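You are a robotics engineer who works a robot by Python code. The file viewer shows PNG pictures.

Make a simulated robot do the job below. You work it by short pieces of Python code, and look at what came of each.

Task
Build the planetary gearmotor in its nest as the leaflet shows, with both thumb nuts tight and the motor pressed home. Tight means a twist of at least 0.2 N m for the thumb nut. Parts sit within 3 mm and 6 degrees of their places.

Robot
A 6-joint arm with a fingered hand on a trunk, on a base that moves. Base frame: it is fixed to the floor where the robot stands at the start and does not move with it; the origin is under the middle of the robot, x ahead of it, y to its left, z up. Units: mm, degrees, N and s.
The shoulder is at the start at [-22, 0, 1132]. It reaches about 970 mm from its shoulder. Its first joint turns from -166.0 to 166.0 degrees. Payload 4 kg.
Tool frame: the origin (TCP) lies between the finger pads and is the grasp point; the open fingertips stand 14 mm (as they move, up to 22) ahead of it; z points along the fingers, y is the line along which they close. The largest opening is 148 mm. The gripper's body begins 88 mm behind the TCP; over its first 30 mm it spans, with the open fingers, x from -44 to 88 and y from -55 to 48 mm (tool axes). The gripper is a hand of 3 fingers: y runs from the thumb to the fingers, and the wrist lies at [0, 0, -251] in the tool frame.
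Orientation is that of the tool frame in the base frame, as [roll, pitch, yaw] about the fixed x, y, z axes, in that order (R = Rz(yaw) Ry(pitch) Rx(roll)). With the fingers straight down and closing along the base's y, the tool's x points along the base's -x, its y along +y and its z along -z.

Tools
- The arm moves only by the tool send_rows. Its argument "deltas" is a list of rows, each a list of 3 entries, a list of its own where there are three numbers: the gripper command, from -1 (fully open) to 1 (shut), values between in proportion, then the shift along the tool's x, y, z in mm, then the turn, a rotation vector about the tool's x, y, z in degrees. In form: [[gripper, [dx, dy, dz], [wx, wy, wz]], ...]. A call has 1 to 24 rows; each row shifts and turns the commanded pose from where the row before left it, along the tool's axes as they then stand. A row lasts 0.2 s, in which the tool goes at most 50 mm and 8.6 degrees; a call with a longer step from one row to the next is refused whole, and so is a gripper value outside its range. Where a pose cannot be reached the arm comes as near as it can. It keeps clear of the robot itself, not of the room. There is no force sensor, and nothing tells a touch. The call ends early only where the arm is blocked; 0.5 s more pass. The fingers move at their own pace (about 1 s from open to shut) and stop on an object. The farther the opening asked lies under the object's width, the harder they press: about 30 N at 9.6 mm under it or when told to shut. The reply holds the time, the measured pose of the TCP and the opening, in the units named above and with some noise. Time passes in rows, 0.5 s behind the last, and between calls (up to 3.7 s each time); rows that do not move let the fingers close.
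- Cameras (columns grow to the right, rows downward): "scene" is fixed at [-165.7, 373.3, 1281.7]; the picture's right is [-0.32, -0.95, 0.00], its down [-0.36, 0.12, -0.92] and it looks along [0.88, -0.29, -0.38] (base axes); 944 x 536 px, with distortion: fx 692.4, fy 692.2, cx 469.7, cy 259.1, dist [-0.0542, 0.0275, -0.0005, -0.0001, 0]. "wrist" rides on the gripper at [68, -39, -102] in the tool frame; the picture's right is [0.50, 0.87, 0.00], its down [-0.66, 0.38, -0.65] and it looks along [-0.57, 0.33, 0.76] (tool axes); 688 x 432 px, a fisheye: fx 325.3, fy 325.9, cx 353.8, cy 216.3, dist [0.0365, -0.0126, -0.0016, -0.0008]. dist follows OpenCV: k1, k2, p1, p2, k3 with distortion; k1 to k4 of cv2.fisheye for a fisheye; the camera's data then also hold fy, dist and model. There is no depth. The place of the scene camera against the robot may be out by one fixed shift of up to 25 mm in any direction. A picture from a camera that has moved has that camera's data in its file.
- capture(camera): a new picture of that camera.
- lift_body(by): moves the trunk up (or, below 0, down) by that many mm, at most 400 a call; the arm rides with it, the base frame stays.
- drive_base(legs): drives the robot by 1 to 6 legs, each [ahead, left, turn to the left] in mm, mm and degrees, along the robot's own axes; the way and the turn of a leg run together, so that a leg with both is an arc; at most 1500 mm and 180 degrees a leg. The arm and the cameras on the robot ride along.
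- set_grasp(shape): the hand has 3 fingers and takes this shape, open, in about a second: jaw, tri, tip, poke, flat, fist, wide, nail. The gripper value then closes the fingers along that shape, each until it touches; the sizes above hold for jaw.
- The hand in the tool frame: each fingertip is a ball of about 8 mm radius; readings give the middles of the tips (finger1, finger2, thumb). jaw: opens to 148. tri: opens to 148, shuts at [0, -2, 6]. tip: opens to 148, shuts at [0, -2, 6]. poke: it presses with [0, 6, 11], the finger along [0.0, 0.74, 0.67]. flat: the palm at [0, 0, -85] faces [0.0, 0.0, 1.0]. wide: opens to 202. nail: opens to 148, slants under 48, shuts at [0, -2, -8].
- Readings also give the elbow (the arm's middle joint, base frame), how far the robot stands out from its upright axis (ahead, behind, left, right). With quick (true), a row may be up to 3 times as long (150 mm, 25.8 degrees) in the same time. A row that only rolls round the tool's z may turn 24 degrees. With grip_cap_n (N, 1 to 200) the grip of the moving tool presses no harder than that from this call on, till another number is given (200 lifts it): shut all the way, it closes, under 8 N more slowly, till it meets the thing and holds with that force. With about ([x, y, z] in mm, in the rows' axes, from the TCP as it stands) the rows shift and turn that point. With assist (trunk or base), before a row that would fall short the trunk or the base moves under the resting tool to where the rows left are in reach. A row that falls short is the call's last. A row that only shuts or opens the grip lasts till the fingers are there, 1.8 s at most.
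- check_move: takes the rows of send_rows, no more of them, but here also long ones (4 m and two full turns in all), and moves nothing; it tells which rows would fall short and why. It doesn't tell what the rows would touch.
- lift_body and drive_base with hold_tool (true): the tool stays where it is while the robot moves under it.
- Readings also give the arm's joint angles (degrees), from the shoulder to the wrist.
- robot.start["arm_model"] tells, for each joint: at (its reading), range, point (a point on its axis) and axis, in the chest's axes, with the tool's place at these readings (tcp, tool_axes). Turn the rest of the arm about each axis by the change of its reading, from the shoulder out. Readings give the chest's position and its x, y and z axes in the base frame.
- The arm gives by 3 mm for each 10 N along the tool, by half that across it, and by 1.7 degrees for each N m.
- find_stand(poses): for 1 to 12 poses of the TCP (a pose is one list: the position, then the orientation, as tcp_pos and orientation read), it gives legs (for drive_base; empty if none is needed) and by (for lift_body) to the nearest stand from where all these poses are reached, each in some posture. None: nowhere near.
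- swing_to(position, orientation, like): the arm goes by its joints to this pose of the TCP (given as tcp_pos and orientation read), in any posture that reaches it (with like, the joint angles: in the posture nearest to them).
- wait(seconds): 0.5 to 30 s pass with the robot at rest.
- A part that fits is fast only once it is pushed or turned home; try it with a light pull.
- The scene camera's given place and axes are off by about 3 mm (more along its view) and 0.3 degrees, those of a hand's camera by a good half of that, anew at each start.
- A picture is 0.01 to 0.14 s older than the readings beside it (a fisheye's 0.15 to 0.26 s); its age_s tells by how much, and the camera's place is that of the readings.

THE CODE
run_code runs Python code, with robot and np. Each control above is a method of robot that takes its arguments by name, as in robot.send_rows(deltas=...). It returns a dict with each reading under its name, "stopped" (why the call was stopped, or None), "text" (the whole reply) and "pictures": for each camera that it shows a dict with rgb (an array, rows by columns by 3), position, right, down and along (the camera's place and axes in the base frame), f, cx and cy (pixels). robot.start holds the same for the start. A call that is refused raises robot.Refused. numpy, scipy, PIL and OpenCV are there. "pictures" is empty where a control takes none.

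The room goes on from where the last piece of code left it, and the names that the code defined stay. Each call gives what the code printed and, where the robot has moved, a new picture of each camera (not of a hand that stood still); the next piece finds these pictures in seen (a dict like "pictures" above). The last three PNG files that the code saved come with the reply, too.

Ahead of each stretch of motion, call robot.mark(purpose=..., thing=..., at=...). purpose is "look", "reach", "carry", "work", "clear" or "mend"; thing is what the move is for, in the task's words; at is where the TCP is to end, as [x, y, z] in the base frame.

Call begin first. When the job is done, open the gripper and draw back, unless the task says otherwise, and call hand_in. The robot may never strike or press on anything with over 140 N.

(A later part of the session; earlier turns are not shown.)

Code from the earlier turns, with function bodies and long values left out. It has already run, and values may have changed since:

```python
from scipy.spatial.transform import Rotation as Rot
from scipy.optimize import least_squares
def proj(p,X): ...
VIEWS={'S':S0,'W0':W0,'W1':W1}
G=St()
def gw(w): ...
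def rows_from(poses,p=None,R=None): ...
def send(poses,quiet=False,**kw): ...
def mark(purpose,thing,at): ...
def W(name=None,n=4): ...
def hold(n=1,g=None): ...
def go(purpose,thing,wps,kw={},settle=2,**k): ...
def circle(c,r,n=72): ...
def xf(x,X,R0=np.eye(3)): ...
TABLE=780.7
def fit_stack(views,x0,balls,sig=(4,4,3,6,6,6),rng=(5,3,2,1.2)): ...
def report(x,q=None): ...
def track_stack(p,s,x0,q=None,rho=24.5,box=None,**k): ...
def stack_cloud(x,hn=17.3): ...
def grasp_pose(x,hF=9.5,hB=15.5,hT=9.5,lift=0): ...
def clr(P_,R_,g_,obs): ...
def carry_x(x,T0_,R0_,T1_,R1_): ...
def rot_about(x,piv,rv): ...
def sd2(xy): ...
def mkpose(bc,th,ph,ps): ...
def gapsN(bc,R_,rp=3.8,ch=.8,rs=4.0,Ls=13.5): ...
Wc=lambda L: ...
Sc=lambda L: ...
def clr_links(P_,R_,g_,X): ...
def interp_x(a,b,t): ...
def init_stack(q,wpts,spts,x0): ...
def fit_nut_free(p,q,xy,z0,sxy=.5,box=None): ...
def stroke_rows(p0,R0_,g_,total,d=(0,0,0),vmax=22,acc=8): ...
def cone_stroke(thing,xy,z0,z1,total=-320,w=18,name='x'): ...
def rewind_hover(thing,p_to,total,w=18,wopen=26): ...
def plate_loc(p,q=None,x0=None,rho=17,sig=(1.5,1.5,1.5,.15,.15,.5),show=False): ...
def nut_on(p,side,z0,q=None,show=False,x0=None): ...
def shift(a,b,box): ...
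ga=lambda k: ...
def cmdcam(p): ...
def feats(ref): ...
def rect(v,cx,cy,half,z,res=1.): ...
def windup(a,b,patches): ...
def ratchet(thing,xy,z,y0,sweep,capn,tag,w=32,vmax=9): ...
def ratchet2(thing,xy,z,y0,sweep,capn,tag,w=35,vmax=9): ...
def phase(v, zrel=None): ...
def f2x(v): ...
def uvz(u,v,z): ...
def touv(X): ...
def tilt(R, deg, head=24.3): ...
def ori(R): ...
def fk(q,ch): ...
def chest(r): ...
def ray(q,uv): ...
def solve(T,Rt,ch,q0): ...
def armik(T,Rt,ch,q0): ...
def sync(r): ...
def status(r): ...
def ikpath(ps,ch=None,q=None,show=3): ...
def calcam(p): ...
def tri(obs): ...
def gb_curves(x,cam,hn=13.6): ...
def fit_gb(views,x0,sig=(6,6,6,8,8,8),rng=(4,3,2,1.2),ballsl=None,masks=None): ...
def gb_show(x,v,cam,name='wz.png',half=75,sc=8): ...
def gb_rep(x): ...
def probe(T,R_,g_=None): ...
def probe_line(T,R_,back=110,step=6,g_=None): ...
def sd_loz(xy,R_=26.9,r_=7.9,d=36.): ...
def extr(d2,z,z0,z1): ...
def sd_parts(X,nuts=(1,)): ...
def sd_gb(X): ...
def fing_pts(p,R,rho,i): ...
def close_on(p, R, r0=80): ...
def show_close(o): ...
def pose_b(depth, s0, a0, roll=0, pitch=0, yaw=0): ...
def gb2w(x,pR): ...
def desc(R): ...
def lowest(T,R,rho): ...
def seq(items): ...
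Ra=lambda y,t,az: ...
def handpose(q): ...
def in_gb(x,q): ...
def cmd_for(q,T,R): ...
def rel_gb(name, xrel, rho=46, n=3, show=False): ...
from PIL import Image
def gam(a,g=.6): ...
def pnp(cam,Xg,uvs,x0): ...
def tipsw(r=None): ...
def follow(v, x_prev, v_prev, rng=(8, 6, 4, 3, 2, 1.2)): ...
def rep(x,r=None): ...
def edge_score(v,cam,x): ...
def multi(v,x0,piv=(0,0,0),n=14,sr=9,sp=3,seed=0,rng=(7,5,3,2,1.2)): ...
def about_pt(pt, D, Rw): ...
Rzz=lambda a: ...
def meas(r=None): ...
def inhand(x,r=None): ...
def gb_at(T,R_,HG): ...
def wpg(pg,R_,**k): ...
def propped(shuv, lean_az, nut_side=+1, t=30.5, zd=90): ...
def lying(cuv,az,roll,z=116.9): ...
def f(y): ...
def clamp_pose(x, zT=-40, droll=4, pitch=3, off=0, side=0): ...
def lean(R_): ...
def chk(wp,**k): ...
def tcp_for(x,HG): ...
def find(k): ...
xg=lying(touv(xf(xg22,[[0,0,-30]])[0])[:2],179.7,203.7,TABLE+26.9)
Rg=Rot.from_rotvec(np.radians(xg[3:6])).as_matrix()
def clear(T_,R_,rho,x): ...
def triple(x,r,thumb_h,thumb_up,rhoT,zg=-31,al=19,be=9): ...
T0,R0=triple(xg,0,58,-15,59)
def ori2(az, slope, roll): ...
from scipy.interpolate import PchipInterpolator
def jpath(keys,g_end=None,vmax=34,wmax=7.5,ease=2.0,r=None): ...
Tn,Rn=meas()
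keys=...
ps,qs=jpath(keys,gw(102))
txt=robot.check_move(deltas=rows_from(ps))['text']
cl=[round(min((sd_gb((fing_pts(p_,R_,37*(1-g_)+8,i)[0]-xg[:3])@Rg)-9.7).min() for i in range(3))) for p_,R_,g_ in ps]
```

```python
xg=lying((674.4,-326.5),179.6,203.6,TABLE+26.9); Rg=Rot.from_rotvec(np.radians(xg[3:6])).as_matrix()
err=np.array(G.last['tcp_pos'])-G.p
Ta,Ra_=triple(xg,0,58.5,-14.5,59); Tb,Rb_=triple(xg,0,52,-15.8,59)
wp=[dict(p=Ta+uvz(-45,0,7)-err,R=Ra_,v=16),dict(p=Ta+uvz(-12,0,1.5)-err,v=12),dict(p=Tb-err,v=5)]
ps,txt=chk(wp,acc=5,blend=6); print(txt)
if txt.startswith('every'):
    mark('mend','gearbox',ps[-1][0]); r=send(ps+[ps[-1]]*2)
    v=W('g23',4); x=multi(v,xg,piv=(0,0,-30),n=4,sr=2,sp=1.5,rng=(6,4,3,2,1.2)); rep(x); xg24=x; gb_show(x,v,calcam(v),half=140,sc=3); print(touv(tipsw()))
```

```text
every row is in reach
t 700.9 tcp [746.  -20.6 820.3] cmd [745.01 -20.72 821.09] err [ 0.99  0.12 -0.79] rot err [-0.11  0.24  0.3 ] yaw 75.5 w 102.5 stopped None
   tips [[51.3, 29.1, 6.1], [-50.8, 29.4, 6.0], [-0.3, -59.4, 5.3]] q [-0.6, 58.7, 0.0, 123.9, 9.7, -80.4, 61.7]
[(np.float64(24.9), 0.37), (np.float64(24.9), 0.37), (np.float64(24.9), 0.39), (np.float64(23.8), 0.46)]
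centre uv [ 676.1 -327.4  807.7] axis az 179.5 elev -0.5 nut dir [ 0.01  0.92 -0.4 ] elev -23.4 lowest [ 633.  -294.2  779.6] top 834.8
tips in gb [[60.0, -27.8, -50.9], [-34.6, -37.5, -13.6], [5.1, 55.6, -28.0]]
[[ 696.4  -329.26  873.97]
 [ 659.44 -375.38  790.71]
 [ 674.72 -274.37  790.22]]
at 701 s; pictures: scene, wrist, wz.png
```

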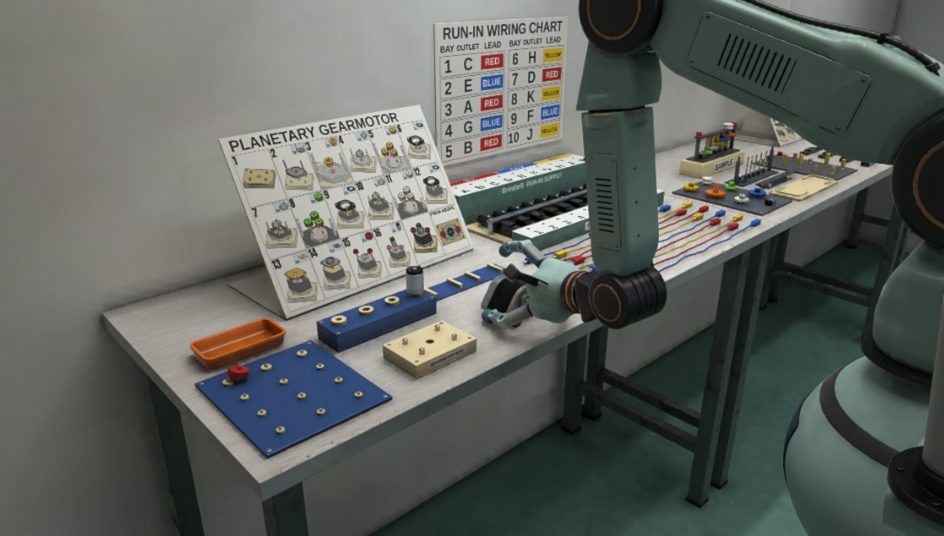

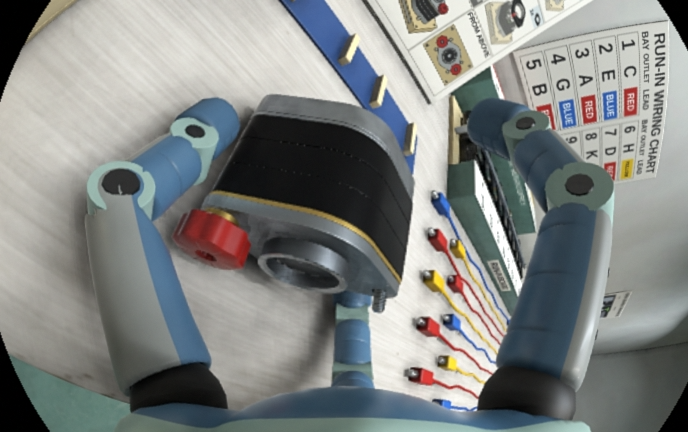

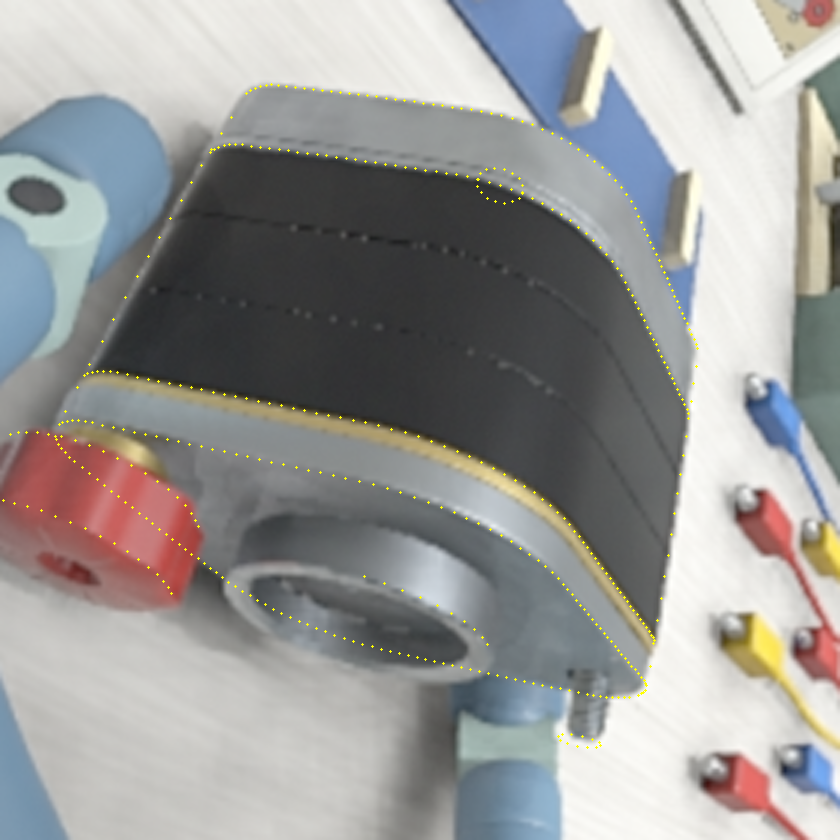

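```python
xg=lying((676,-327.3),179.5,203.5,TABLE+26.9); Rg=Rot.from_rotvec(np.radians(xg[3:6])).as_matrix()
T,Rm_=meas(); err=T-G.p; eR=G.R@Rm_.T
mark('mend','gearbox',triple(xg,7,48.4,-17.4,57.6,zg=-32)[0])
for r_,th,tu,rT,w_,n in [(0.5,48.8,-17.4,59,80,4),(3.5,48.4,-17.5,58,68,2),(5.5,48.4,-17.5,57.6,58,2),(7,48.4,-17.4,57.6,0,2)]:
    T_,R_=triple(xg,r_,th,tu,rT,zg=-32); p0,R0_=G.p.copy(),G.R.copy(); p1,R1=T_-err,eR@R_; rv=Rot.from_matrix(R0_.T@R1).as_rotvec(); g0=G.g
    ps=[(p0+(p1-p0)*k/n,R0_@Rot.from_rotvec(rv*k/n).as_matrix(),gw(w_) if (k>=3 or n==2) else g0) for k in range(1,n+1)]
    r=send(ps,grip_cap_n=2.5); t=np.array(r['fingertips']); print('   rho',np.hypot(t[:,0],t[:,1]).round(1),'h',(tipsw()[:,2]-TABLE).round(1))
    if r['stopped'] or np.hypot(*t[1,:2])>w_/2+8+5 and w_>0: break
v=W('g24',3); x=multi(v,xg,piv=(0,0,-30),n=5,sr=3,sp=2,rng=(6,4,3,2,1.2)); rep(x); xg25=x; gb_show(x,v,calcam(v),half=140,sc=3)
```

```text
t 702.2 tcp [748.4 -24.3 822.7] cmd [748.72 -23.46 820.42] err [-0.32 -0.84  2.28] rot err [-0.1   0.2   0.27] yaw 74.9 w 90.0 stopped None
   tips [[43.4, 24.1, 6.5], [-45.4, 25.2, 5.7], [0.1, -54.4, 6.1]] q [-0.1, 58.9, 0.0, 123.5, 9.5, -80.5, 62.2]
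   rho [49.6 51.9 54.4] h [86.8 14.5 14.8]
t 703.0 tcp [746.6 -24.7 818.7] cmd [748.03 -24.63 817.32] err [-1.43 -0.07  1.38] rot err [-0.08  0.02  0.34] yaw 71.7 w 80.3 stopped None
   tips [[38.3, 22.0, 5.9], [-40.7, 23.7, 5.7], [-0.2, -50.2, 6.1]] q [0.0, 59.6, 0.0, 123.2, 9.4, -81.1, 65.2]
   rho [44.2 47.1 50.2] h [77.8 11.7 14.6]
[(np.float64(12.7), 0.43), (np.float64(12.4), 0.45), (np.float64(11.5), 0.37), (np.float64(11.5), 0.44), (np.float64(11.2), 0.44)]
centre uv [ 677.1 -324.6  811.6] axis az 178.6 elev -7.9 nut dir [ 0.06  0.97 -0.25] elev -14.7 lowest [ 651.1 -323.4  780.8] top 842.3
tips in gb [[40.6, -21.7, -48.8], [-27.6, -38.1, -12.4], [-5.3, 42.0, -25.8]]
at 703 s; pictures: scene, wrist, wz.png
```

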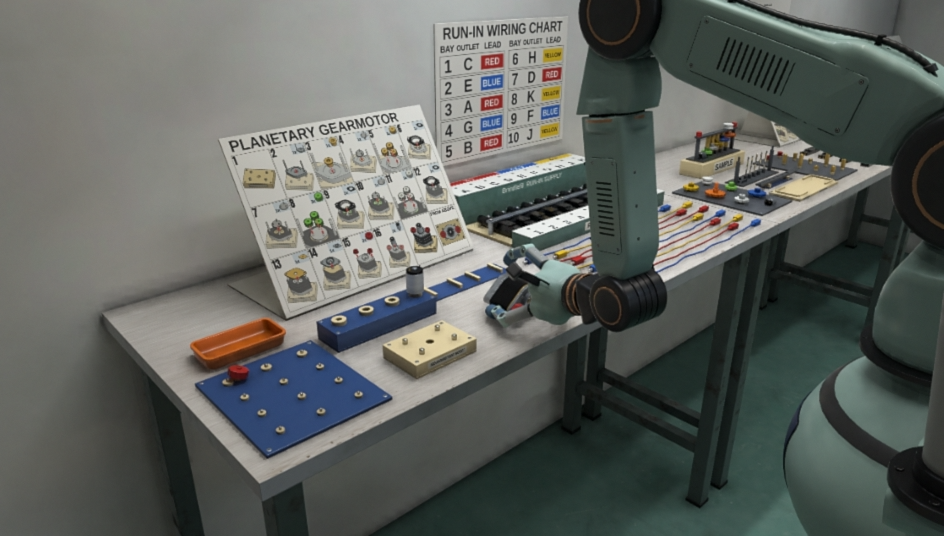

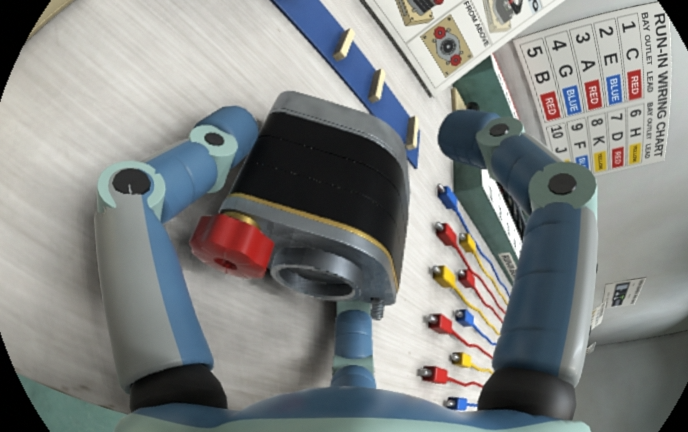

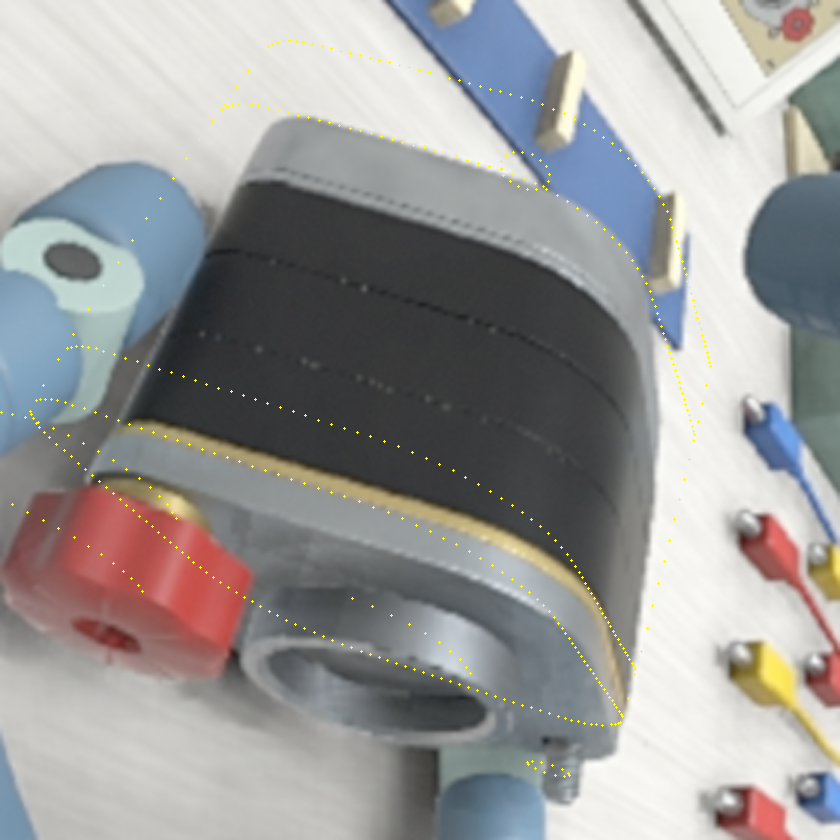

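```python
v=W('g25',3); print(v['r'].get('fingertips')); r=robot.wait(seconds=.5) if False else None
def fit_lying(v,c0,az0,roll0):
    c=calcam(v); out=[]
    for dv in (-12,-8,-4,0):
        for dr in (-14,-7,0):
            for da in (-3,3):
                x0=lying((c0[0],c0[1]+dv),az0+da,roll0+dr,TABLE+26.9); out.append((-edge_score(v,c,x0),x0))
    res=[]
    for s_,x0 in out:
        x,e=fit_gb([(v['f32'],c)],x0,sig=(8,8,1,6,2,6),rng=(6,4,2,1.2)); res.append((-edge_score(v,c,x),x))
    res.sort(key=lambda t:t[0]); print([round(-o[0],1) for o in res[:6]]); return res[0][1]
x=fit_lying(v,(676,-327.3),179.5,203.5); rep(x); xg25=x; gb_show(x,v,calcam(v),half=140,sc=3)
```

```text
None
[np.float64(18.0), np.float64(17.1), np.float64(16.1), np.float64(15.8), np.float64(15.5), np.float64(15.4)]
centre uv [ 679.2 -335.5  803.3] axis az 175.6 elev 2.6 nut dir [ 0.07  0.98 -0.18] elev -10.2 lowest [ 707.9 -338.   775.1] top 831.6
tips in gb [[54.8, -9.1, -37.6], [-17.5, -31.3, -14.8], [0.7, 50.5, -23.5]]
at 703 s; pictures: wz.png
```

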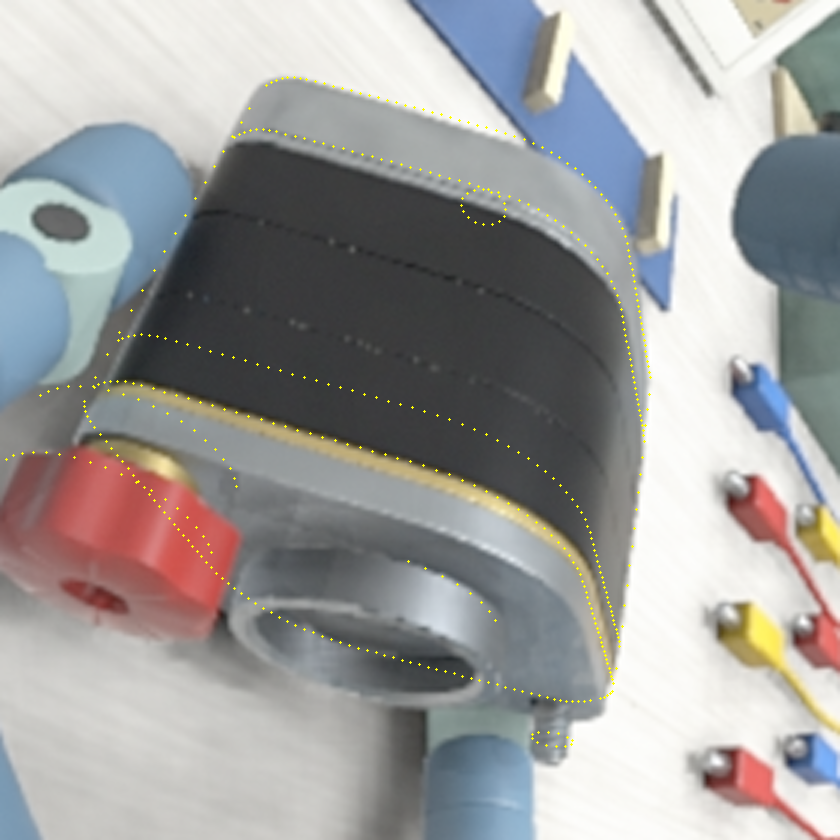

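```python
cam=calcam(v)
# picked in the 688x432 picture: nut top centre, stud tip, boss top centre
Xg=np.array([[0,36,13.6],[0,-36,8.5],[0,0,6.3]]); uvs=np.array([[229.5,265],[378,316],[315,280]])
r_=least_squares(lambda y:np.r_[(proj(cam,xf(lying(y[:2],y[2],y[3],TABLE+26.9),Xg))-uvs).ravel(),(y[2]-179)*.3],[676,-335,179,190]); print(r_.x.round(1),r_.fun.round(1))
x=multi(v,lying(r_.x[:2],*r_.x[2:],TABLE+26.9),piv=(0,0,0),n=8,sr=3,sp=1,rng=(5,3,2,1.2)); rep(x); xg25=x; gb_show(x,v,cam,half=140,sc=3)
```

```text
[ 673.8 -331.9  181.5  185. ] [-1.6 -1.3 -1.1 -1.6  3.1  2.9  0.8]
[(np.float64(25.4), 0.43), (np.float64(25.3), 0.43), (np.float64(25.1), 0.41), (np.float64(17.4), 0.46), (np.float64(17.3), 0.45)]
centre uv [ 674.2 -334.5  805.3] axis az 178.8 elev -0.3 nut dir [ 0.02  0.99 -0.13] elev -7.3 lowest [ 644.3 -334.3  778.3] top 832.4
tips in gb [[52.6, -7.6, -45.5], [-17.1, -32.0, -17.4], [-3.6, 50.1, -30.9]]
at 703 s; pictures: wz.png
```

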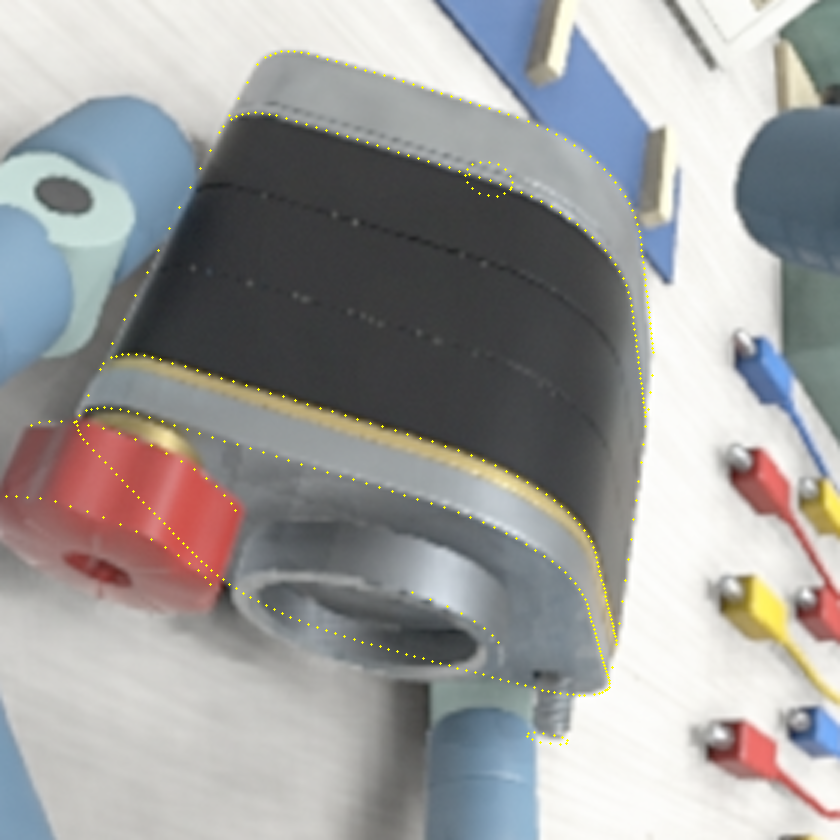

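```python
r=send(hold(1,1.0),grip_cap_n=3); t=np.array(r['fingertips']); print('   rho',np.hypot(t[:,0],t[:,1]).round(1),'h',(tipsw()[:,2]-TABLE).round(1))
v=W('g26',3); x=multi(v,xg25,piv=(0,0,-30),n=6,sr=3,sp=1.5,rng=(5,3,2,1.2)); rep(x); xg26=x; gb_show(x,v,calcam(v),half=140,sc=3)
```

```text
t 703.7 tcp [746.8 -25.  818.4] cmd [748.03 -24.63 817.32] err [-1.23 -0.37  1.08] rot err [ 0.   -0.06  0.16] yaw 71.7 w 78.8 stopped None
   tips [[37.5, 21.4, 5.0], [-40.7, 23.7, 5.7], [0.3, -48.4, 5.9]] q [0.0, 59.6, 0.0, 123.1, 9.4, -81.1, 65.2]
   rho [43.2 47.1 48.4] h [76.9 11.4 15.6]
[(np.float64(25.2), 0.41), (np.float64(23.2), 0.44), (np.float64(19.7), 0.41), (np.float64(18.0), 0.4), (np.float64(12.4), 0.42)]
centre uv [ 673.8 -335.8  806.2] axis az 178.6 elev -0.3 nut dir [ 0.02  0.99 -0.13] elev -7.7 lowest [ 644.  -335.7  779.1] top 833.2
tips in gb [[51.0, -6.4, -44.6], [-18.4, -30.7, -17.8], [-3.2, 49.7, -31.3]]
at 704 s; pictures: scene, wrist, wz.png
```

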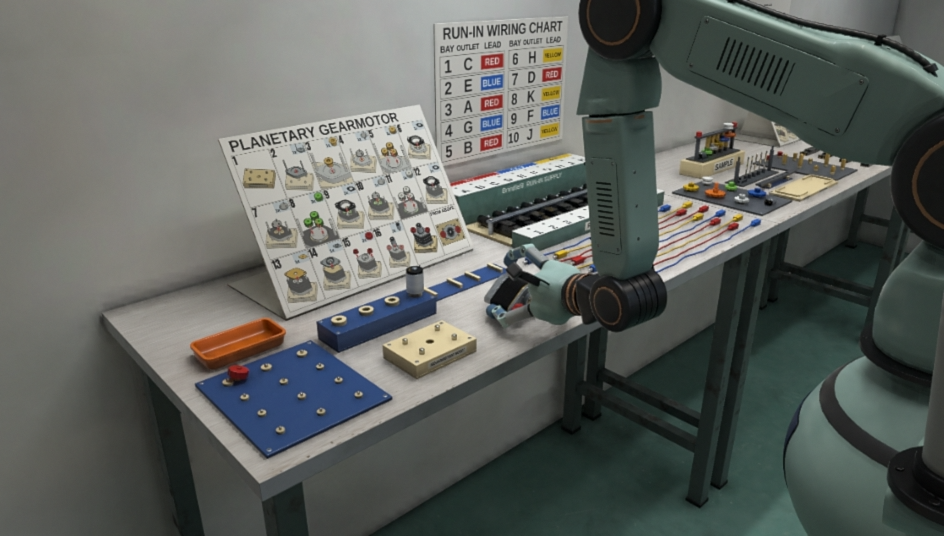

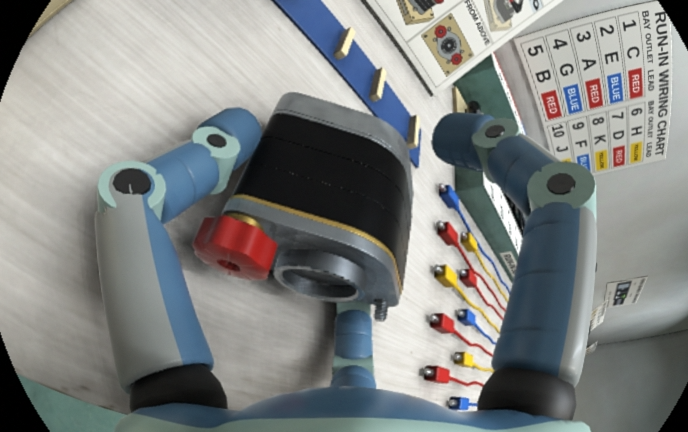

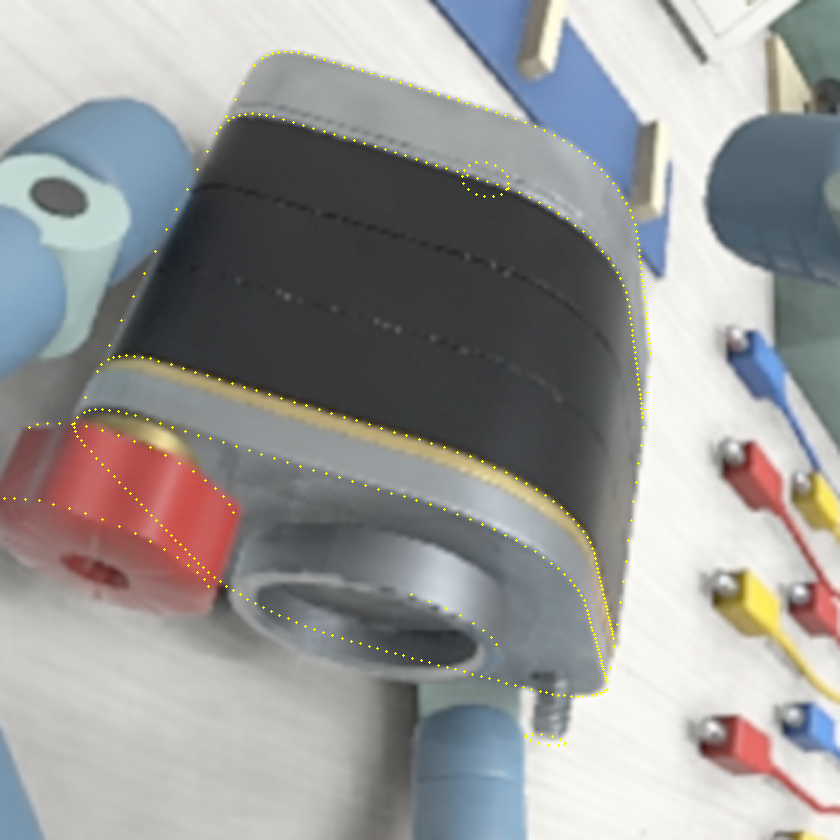

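```python
for i in range(4):
    r=robot.wait(seconds=1.0); G.last=r; t=np.array(r['fingertips']); rho=np.hypot(t[:,0],t[:,1]); print(r['time'],'rho',rho.round(1),'h',(tipsw()[:,2]-TABLE).round(1))
    if rho[0]<28: break
v=W('g27',3); x=multi(v,xg26,piv=(0,0,-30),n=6,sr=3,sp=1.5,rng=(5,3,2,1.2)); rep(x); xg27=x; gb_show(x,v,calcam(v),half=140,sc=3)
```

```text
704.7 rho [43.2 47.1 48.4] h [76.9 11.4 15.6]
705.7 rho [43.2 47.1 48.4] h [76.9 11.4 15.6]
706.7 rho [43.2 47.1 48.4] h [76.9 11.4 15.6]
707.7 rho [43.2 47.1 48.4] h [76.9 11.4 15.6]
[(np.float64(24.8), 0.42), (np.float64(24.7), 0.38), (np.float64(24.4), 0.48), (np.float64(18.6), 0.44), (np.float64(14.9), 0.4)]
centre uv [ 674.1 -336.1  805.8] axis az 178.9 elev -0.4 nut dir [ 0.02  0.99 -0.13] elev -7.6 lowest [ 644.3 -336.1  778.7] top 832.9
tips in gb [[51.4, -5.9, -44.6], [-17.8, -30.4, -17.4], [-2.9, 50.0, -31.3]]
at 708 s; pictures: scene, wrist, wz.png
```

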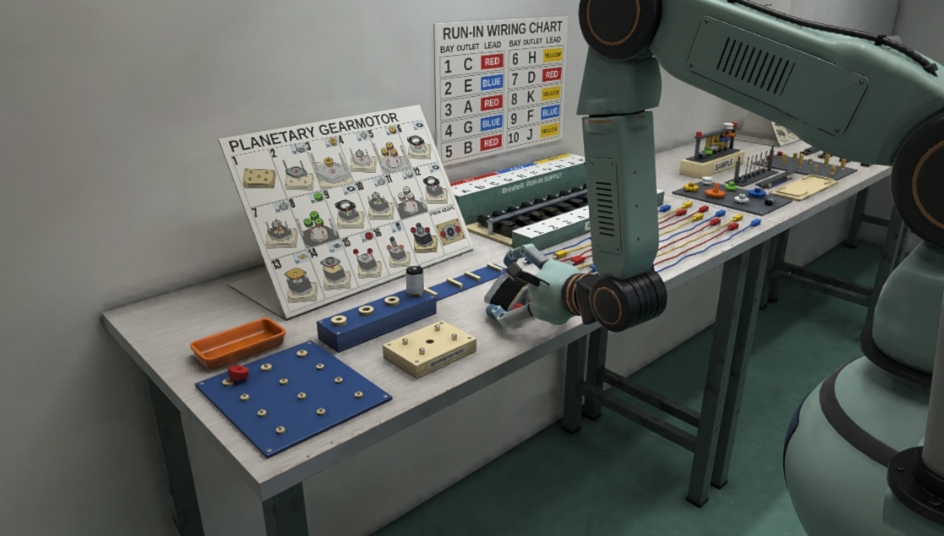

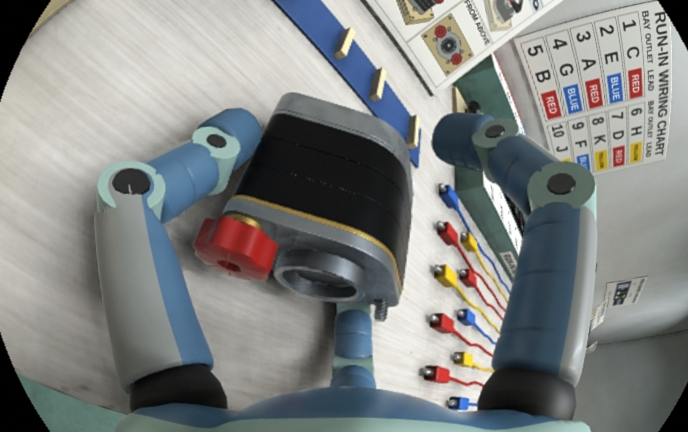

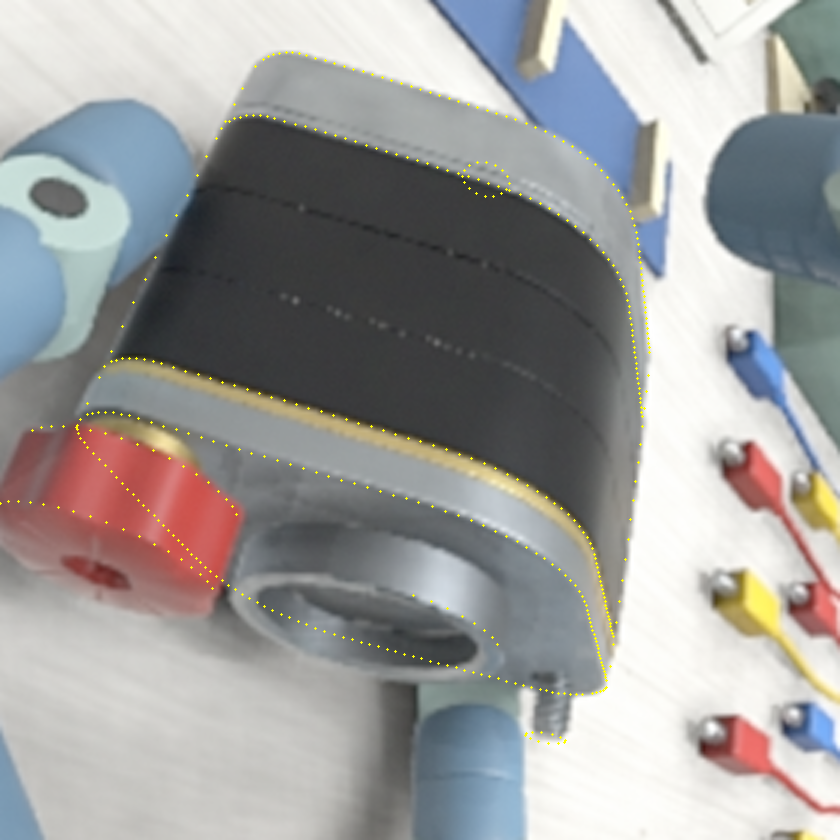

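```python
xp=xg27
for c_ in (7.5,12):
    r=send(hold(3,1.0),grip_cap_n=c_); t=np.array(r['fingertips']); print('   rho',np.hypot(t[:,0],t[:,1]).round(1),'h',(tipsw()[:,2]-TABLE).round(1))
    v=W('g28_%d'%c_,2); xp=multi(v,xp,piv=(0,0,-30),n=8,sr=4,sp=2,rng=(6,4,3,2,1.2)); rep(xp)
    if np.hypot(*t[0,:2])<33: break
xg28=xp; gb_show(xp,v,calcam(v),half=140,sc=3)
```

```text
t 709.0 tcp [746.4 -24.7 818.8] cmd [748.03 -24.63 817.32] err [-1.63 -0.07  1.48] rot err [ 0.02 -0.01  0.24] yaw 71.7 w 71.0 stopped None
   tips [[27.9, 16.1, 3.5], [-40.4, 23.5, 4.7], [-0.4, -46.1, 5.7]] q [-0.1, 59.5, 0.0, 123.3, 9.5, -81.1, 65.2]
   rho [32.2 46.7 46.1] h [67.4 12.2 16.5]
[(np.float64(24.6), 0.43), (np.float64(24.5), 0.43), (np.float64(18.5), 0.42), (np.float64(16.4), 0.44), (np.float64(14.3), 0.41)]
centre uv [ 674.  -337.4  807.9] axis az 177.7 elev 1.1 nut dir [ 0.04  0.99 -0.13] elev -7.6 lowest [ 703.4 -339.2  780.4] top 835.3
tips in gb [[40.6, -1.5, -38.3], [-19.1, -28.4, -17.5], [-4.2, 49.5, -29.9]]
at 709 s; pictures: scene, wrist, wz.png
```

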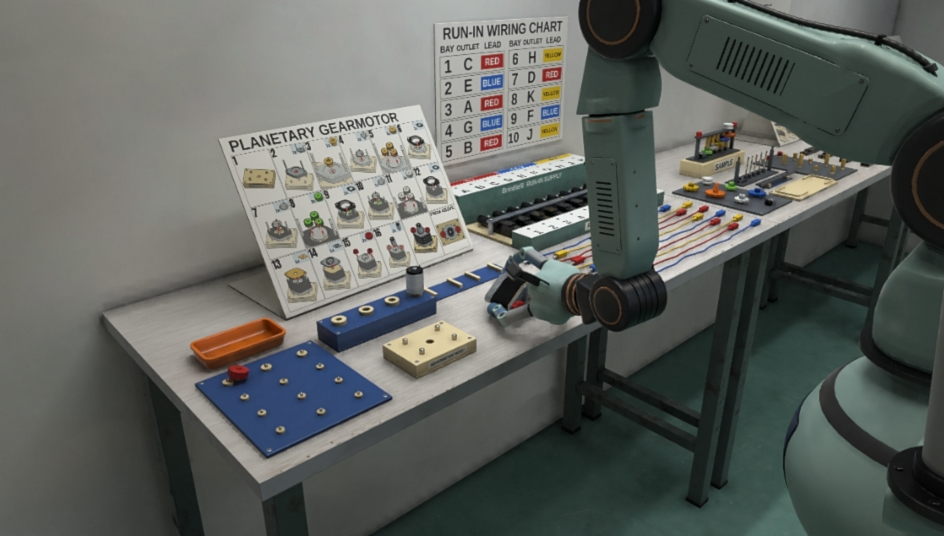

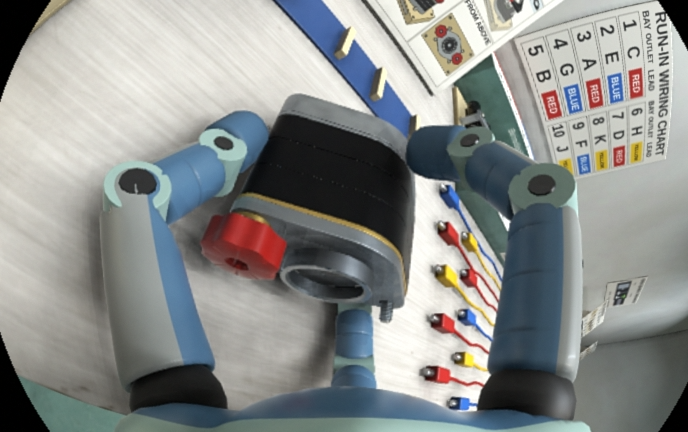

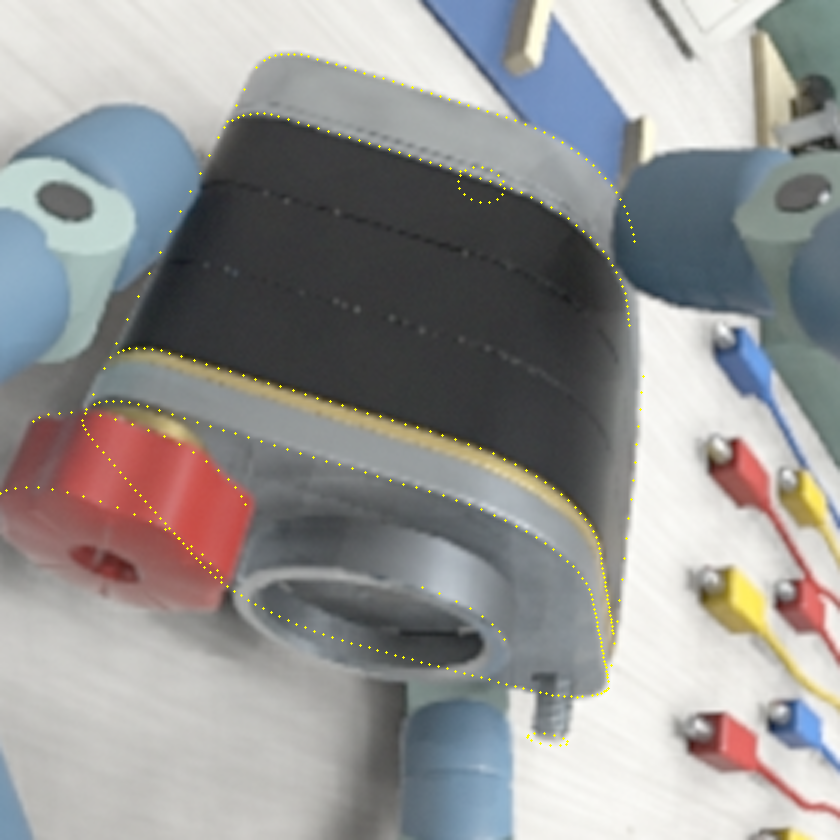

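```python
r=send(hold(4,1.0),grip_cap_n=18); t=np.array(r['fingertips']); print('   rho',np.hypot(t[:,0],t[:,1]).round(1))
v=W('g29',2); xp=multi(v,xg28,piv=(0,0,-30),n=8,sr=4,sp=2,rng=(6,4,3,2,1.2)); rep(xp); HG=inhand(xp); xg29=xp
Rg=Rot.from_rotvec(np.radians(xp[3:6])).as_matrix(); tg=(tipsw()-xp[:3])@Rg
if tg[0,0]<36 and tg[2,0]<0 and tg[1,2]<-10:
    r=go('mend','gearbox',[dict(p=G.p+[0,0,11],v=4)],settle=1)
    v=W('g30',2); xp=multi(v,gb_at(*meas(),HG),piv=(0,0,-30),n=8,sr=3,sp=2,rng=(6,4,3,2,1.2)); rep(xp); xg30=xp
gb_show(xp,v,calcam(v),half=140,sc=3)
```

```text
t 710.0 tcp [746.4 -24.6 818.6] cmd [748.03 -24.63 817.32] err [-1.63  0.03  1.28] rot err [-0.04  0.12  0.31] yaw 71.7 w 57.9 stopped None
   tips [[26.6, 14.9, 3.9], [-33.6, 17.4, 4.6], [-0.1, -36.9, 4.9]] q [-0.1, 59.5, 0.0, 123.2, 9.5, -81.0, 65.2]
   rho [30.5 37.8 36.9]
[(np.float64(12.4), 0.45), (np.float64(11.5), 0.42), (np.float64(11.3), 0.39), (np.float64(11.2), 0.4), (np.float64(10.8), 0.33)]
centre uv [ 677.4 -336.2  809.4] axis az 178.7 elev -9.1 nut dir [ 0.03  1.   -0.05] elev -2.9 lowest [ 652.1 -335.5  778.1] top 840.7
tips in gb [[35.5, 1.2, -41.5], [-12.1, -22.8, -13.4], [-5.3, 39.5, -25.3]]
t 711.8 tcp [746.3 -24.5 828. ] cmd [748.03 -24.63 828.32] err [-1.73  0.13 -0.32] rot err [-0.04  0.12  0.31] yaw 71.7 w 57.9 stopped None
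   tips [[28.0, 15.3, 4.0], [-32.0, 20.5, 5.1], [0.5, -35.1, 5.2]] q [-0.1, 57.8, 0.0, 124.4, 9.6, -80.3, 65.1]
[(np.float64(11.3), 0.4), (np.float64(10.8), 0.4), (np.float64(10.6), 0.38), (np.float64(10.3), 0.39), (np.float64(10.1), 0.39)]
centre uv [ 678.4 -335.7  822.3] axis az 178.3 elev -9.6 nut dir [ 0.03  1.   -0.02] elev -1.0 lowest [ 653.4 -335.5  790.7] top 853.8
tips in gb [[33.3, 2.3, -41.0], [-12.2, -25.9, -13.4], [-8.8, 37.5, -24.1]]
at 712 s; pictures: scene, wrist, wz.png
```

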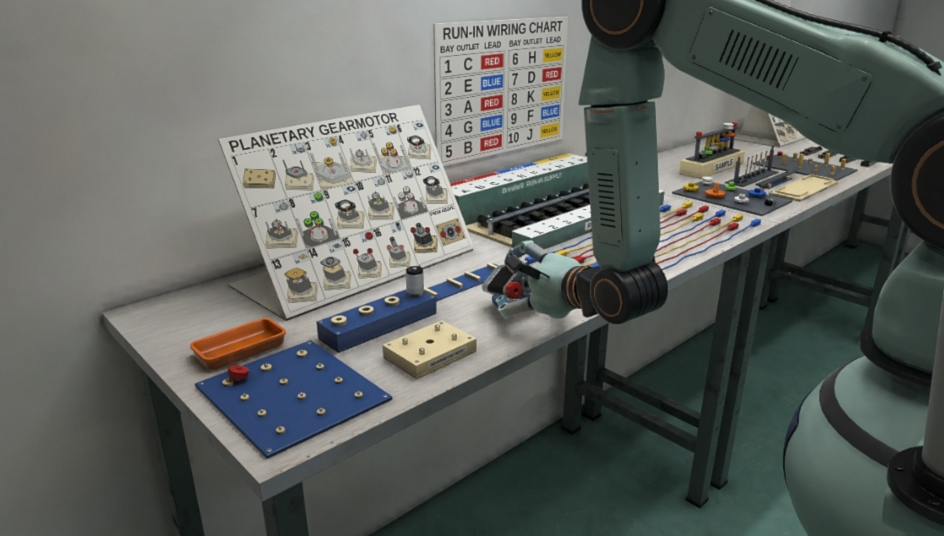

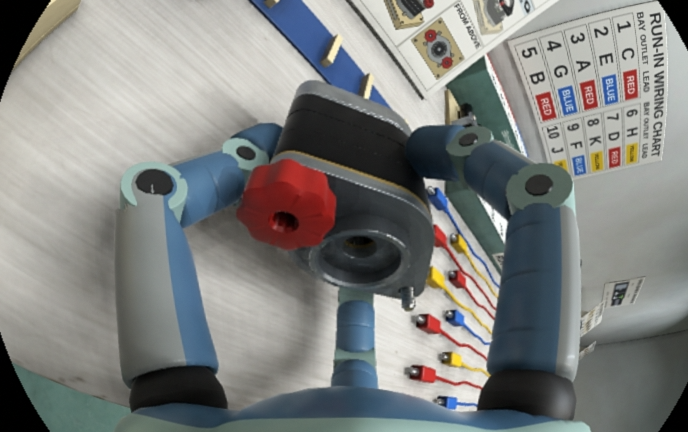

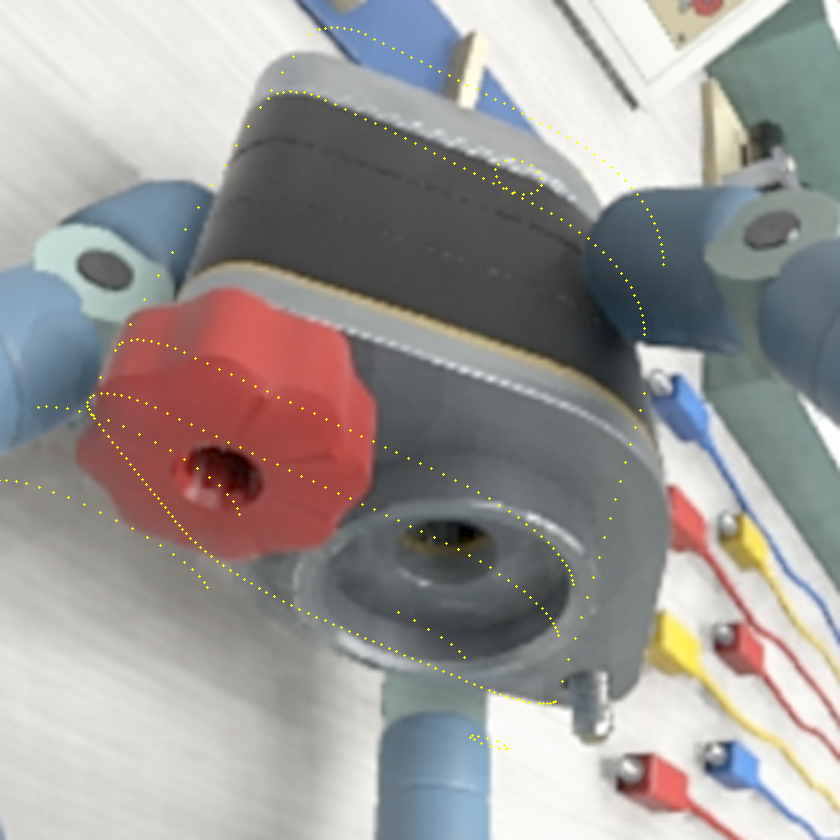

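```python
v=W('g31',3); cam=calcam(v)
Xg=np.array([[0,36,13.6],[0,-36,8.5],[0,0,6.3],[0,0,0],[0,43.9,-60.2]]); uvs=np.array([[284,219],[409,304],[360,260],[360,247],[298,88]])
x0=xg28.copy(); x0[2]+=15
r_=least_squares(lambda y:np.r_[((proj(cam,xf(y,Xg))-uvs)*np.array([1,1,1,1,.4])[:,None]).ravel()],x0); print(r_.fun.round(1)); rep(r_.x)
x=multi(v,r_.x,piv=(0,0,0),n=10,sr=3,sp=1.5,rng=(5,3,2,1.2)); rep(x); xg31=x; gb_show(x,v,cam,half=140,sc=3)
HG=inhand(x); print(HG[0].round(1),HG[1].round(2))
ims=[gam(VIEWS[k]['f32'])[60:340,180:520] for k in ('g28_7','g29','g30','g31')]
Image.fromarray(np.vstack([np.hstack(ims[:2]),np.hstack(ims[2:])])).resize((1360,1120),Image.BICUBIC).save('a.png')
```

```text
[ 0.2  0.   0.3  0.1 -0.1  0.4 -0.5 -0.5  0.2 -0. ]
centre uv [ 679.8 -336.8  823. ] axis az 175.0 elev 16.6 nut dir [ 0.08  1.   -0.03] elev -1.8 lowest [ 700.8 -338.   788.6] top 857.3
tips in gb [[33.7, 3.0, -23.8], [-19.4, -25.3, -20.6], [-11.5, 38.4, -25.7]]
[(np.float64(24.0), 0.45), (np.float64(21.2), 0.46), (np.float64(20.3), 0.42), (np.float64(17.5), 0.44), (np.float64(17.1), 0.42)]
centre uv [ 678.6 -335.3  824.9] axis az 174.8 elev 15.2 nut dir [ 0.09  1.   -0.01] elev -0.6 lowest [ 700.4 -337.6  791.1] top 858.7
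tips in gb [[32.2, 2.4, -26.4], [-20.1, -27.1, -22.0], [-13.8, 36.8, -27.0]]
[ -4.5   5.  -20. ] [[ 0.91  0.41 -0.09]
 [ 0.42 -0.91  0.04]
 [-0.07 -0.07 -1.  ]]
at 712 s; pictures: wz.png, a.png
```

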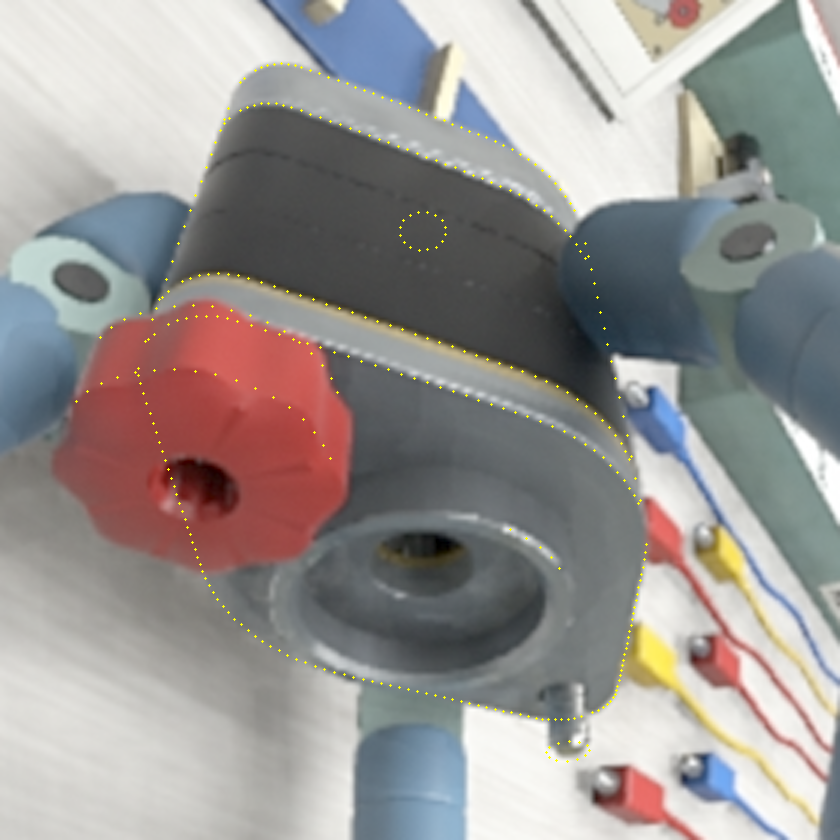

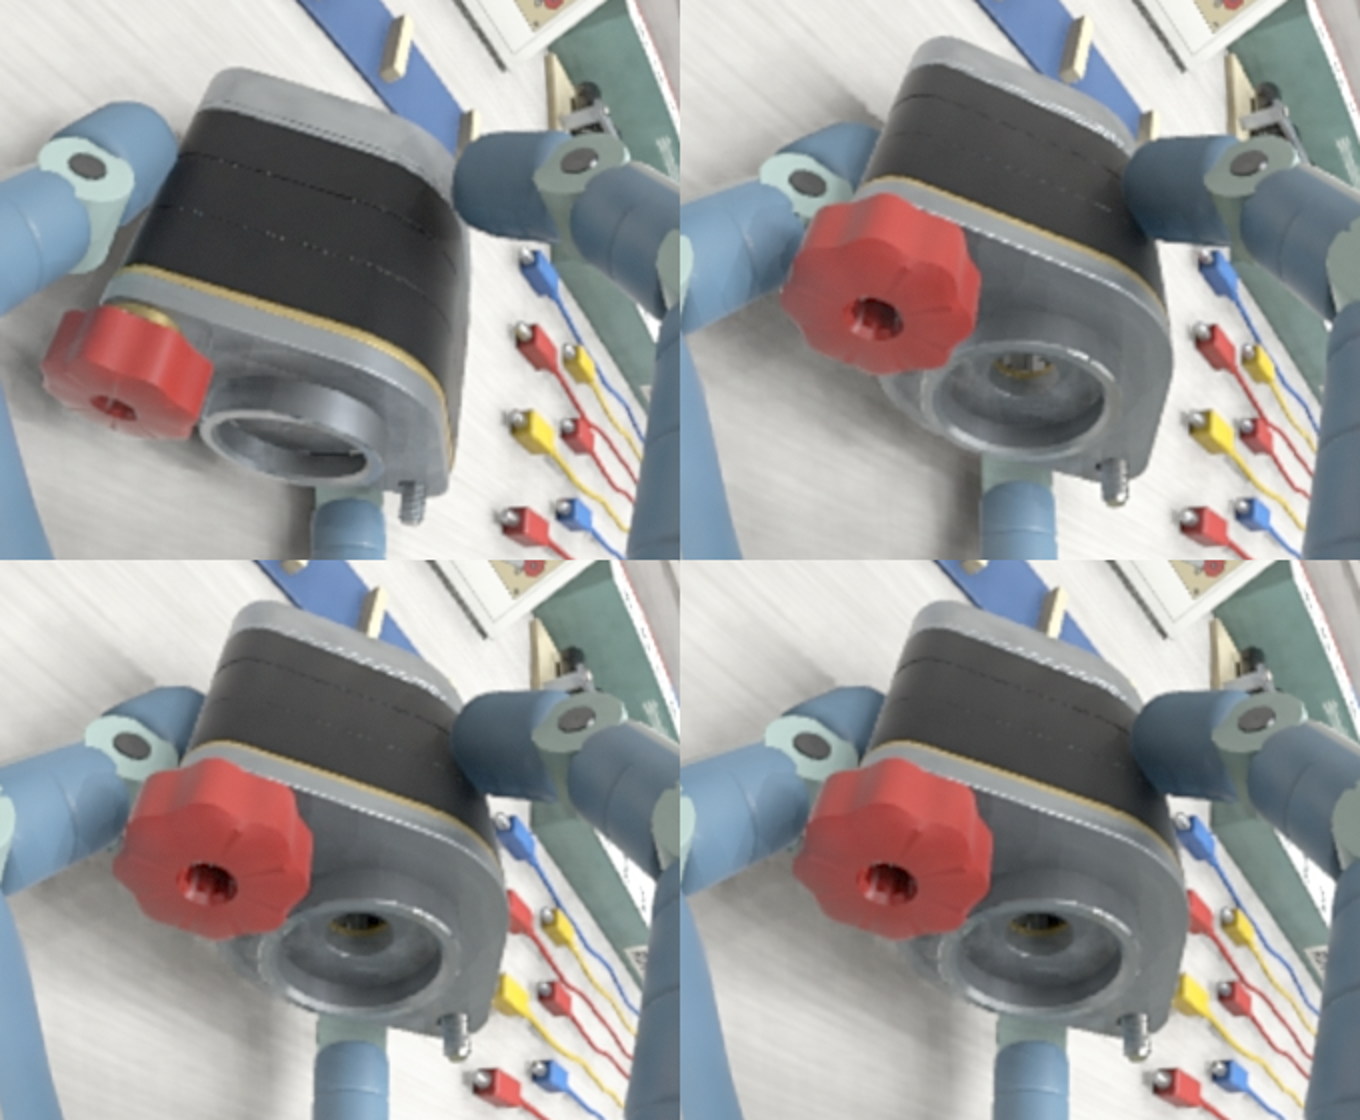

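```python
def upright(c,ztop,head=24.2):
    # +y (nut) to the left of heading
    return np.r_[c[0],c[1],ztop,0,0,head]
def cloud(x): return np.vstack([stack_cloud(x,13.6),xf(x,circle((0,0,-73.7),4,8))])
xu=upright(uvz(668,-285,0),TABLE+73.7+26); Tu,Ru=tcp_for(xu,HG); print(touv(Tu),desc(Ru))
keys=[(uvz(672,-322,852),ori2(-5,45,-3),[1,42,0,122,5,-40,68]),(uvz(672,-305,860),ori2(-3,66,-10),[1,38,0,113,3,-5,78]),(Tu,Ru,[0,42,0,92,0,38,70])]
ps,qs=jpath(keys,None,vmax=22,wmax=5,ease=3); txt=robot.check_move(deltas=rows_from(ps[:24]))['text']; print(len(ps),txt[:100])
T,Rm_=meas(); e_=T-G.p
for (p_,R_,g_),q in zip(ps,qs): print(q.round(0).astype(int).tolist(),touv(p_).round(0),desc(R_),round(cloud(gb_at(p_+e_,R_,HG))[:,2].min()-TABLE))
```

```text
[ 668.69 -279.95  859.91] tilt 5 az 46 yaw 49
19 every row is in reach
fingertips at the last pose, as now bent (base frame): [[756.0, 31.0, 855.0], 
[0, 56, 0, 124, 10, -77, 64] [ 676. -333.  833.] tilt 70 az 170 yaw 71 15
[1, 53, 0, 124, 9, -71, 61] [ 684. -336.  843.] tilt 67 az 170 yaw 70 23
[1, 48, 0, 124, 8, -62, 59] [ 691. -337.  854.] tilt 63 az 170 yaw 68 32
[2, 45, 0, 124, 7, -54, 57] [ 692. -335.  860.] tilt 58 az 171 yaw 66 36
[2, 42, 0, 124, 6, -46, 57] [ 689. -331.  861.] tilt 53 az 173 yaw 64 36
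[2, 40, 0, 124, 5, -39, 56] [ 681. -326.  857.] tilt 49 az 174 yaw 62 31
[2, 39, 0, 123, 3, -33, 56] [ 671. -321.  850.] tilt 44 az 175 yaw 61 23
[2, 38, 0, 122, 0, -27, 58] [ 664. -313.  846.] tilt 39 az 178 yaw 61 17
[2, 37, 0, 120, -5, -20, 61] [ 663. -303.  846.] tilt 35 az -179 yaw 62 17
[2, 36, 0, 117, -11, -12, 65] [ 666. -298.  850.] tilt 31 az -177 yaw 64 21
[1, 36, 0, 113, -17, -3, 69] [ 672. -301.  857.] tilt 27 az -180 yaw 64 28
[1, 36, 0, 109, -18, 6, 70] [ 674. -309.  862.] tilt 22 az 174 yaw 63 31
[1, 36, 0, 105, -18, 14, 71] [ 674. -314.  865.] tilt 18 az 166 yaw 61 33
[0, 37, 0, 101, -17, 22, 72] [ 675. -317.  867.] tilt 15 az 155 yaw 59 34
[-1, 39, 0, 97, -15, 30, 72] [ 675. -316.  867.] tilt 11 az 140 yaw 56 33
[-1, 41, 0, 92, -13, 37, 72] [ 674. -309.  866.] tilt 8 az 120 yaw 54 32
[-2, 43, 0, 88, -10, 43, 72] [ 672. -298.  863.] tilt 6 az 92 yaw 51 29
[-2, 44, 0, 85, -7, 46, 72] [ 671. -287.  861.] tilt 5 az 64 yaw 49 27
[-3, 45, 0, 84, -6, 48, 72] [ 670. -281.  860.] tilt 5 az 47 yaw 48 26
at 712 s; pictures: scene, wrist
```

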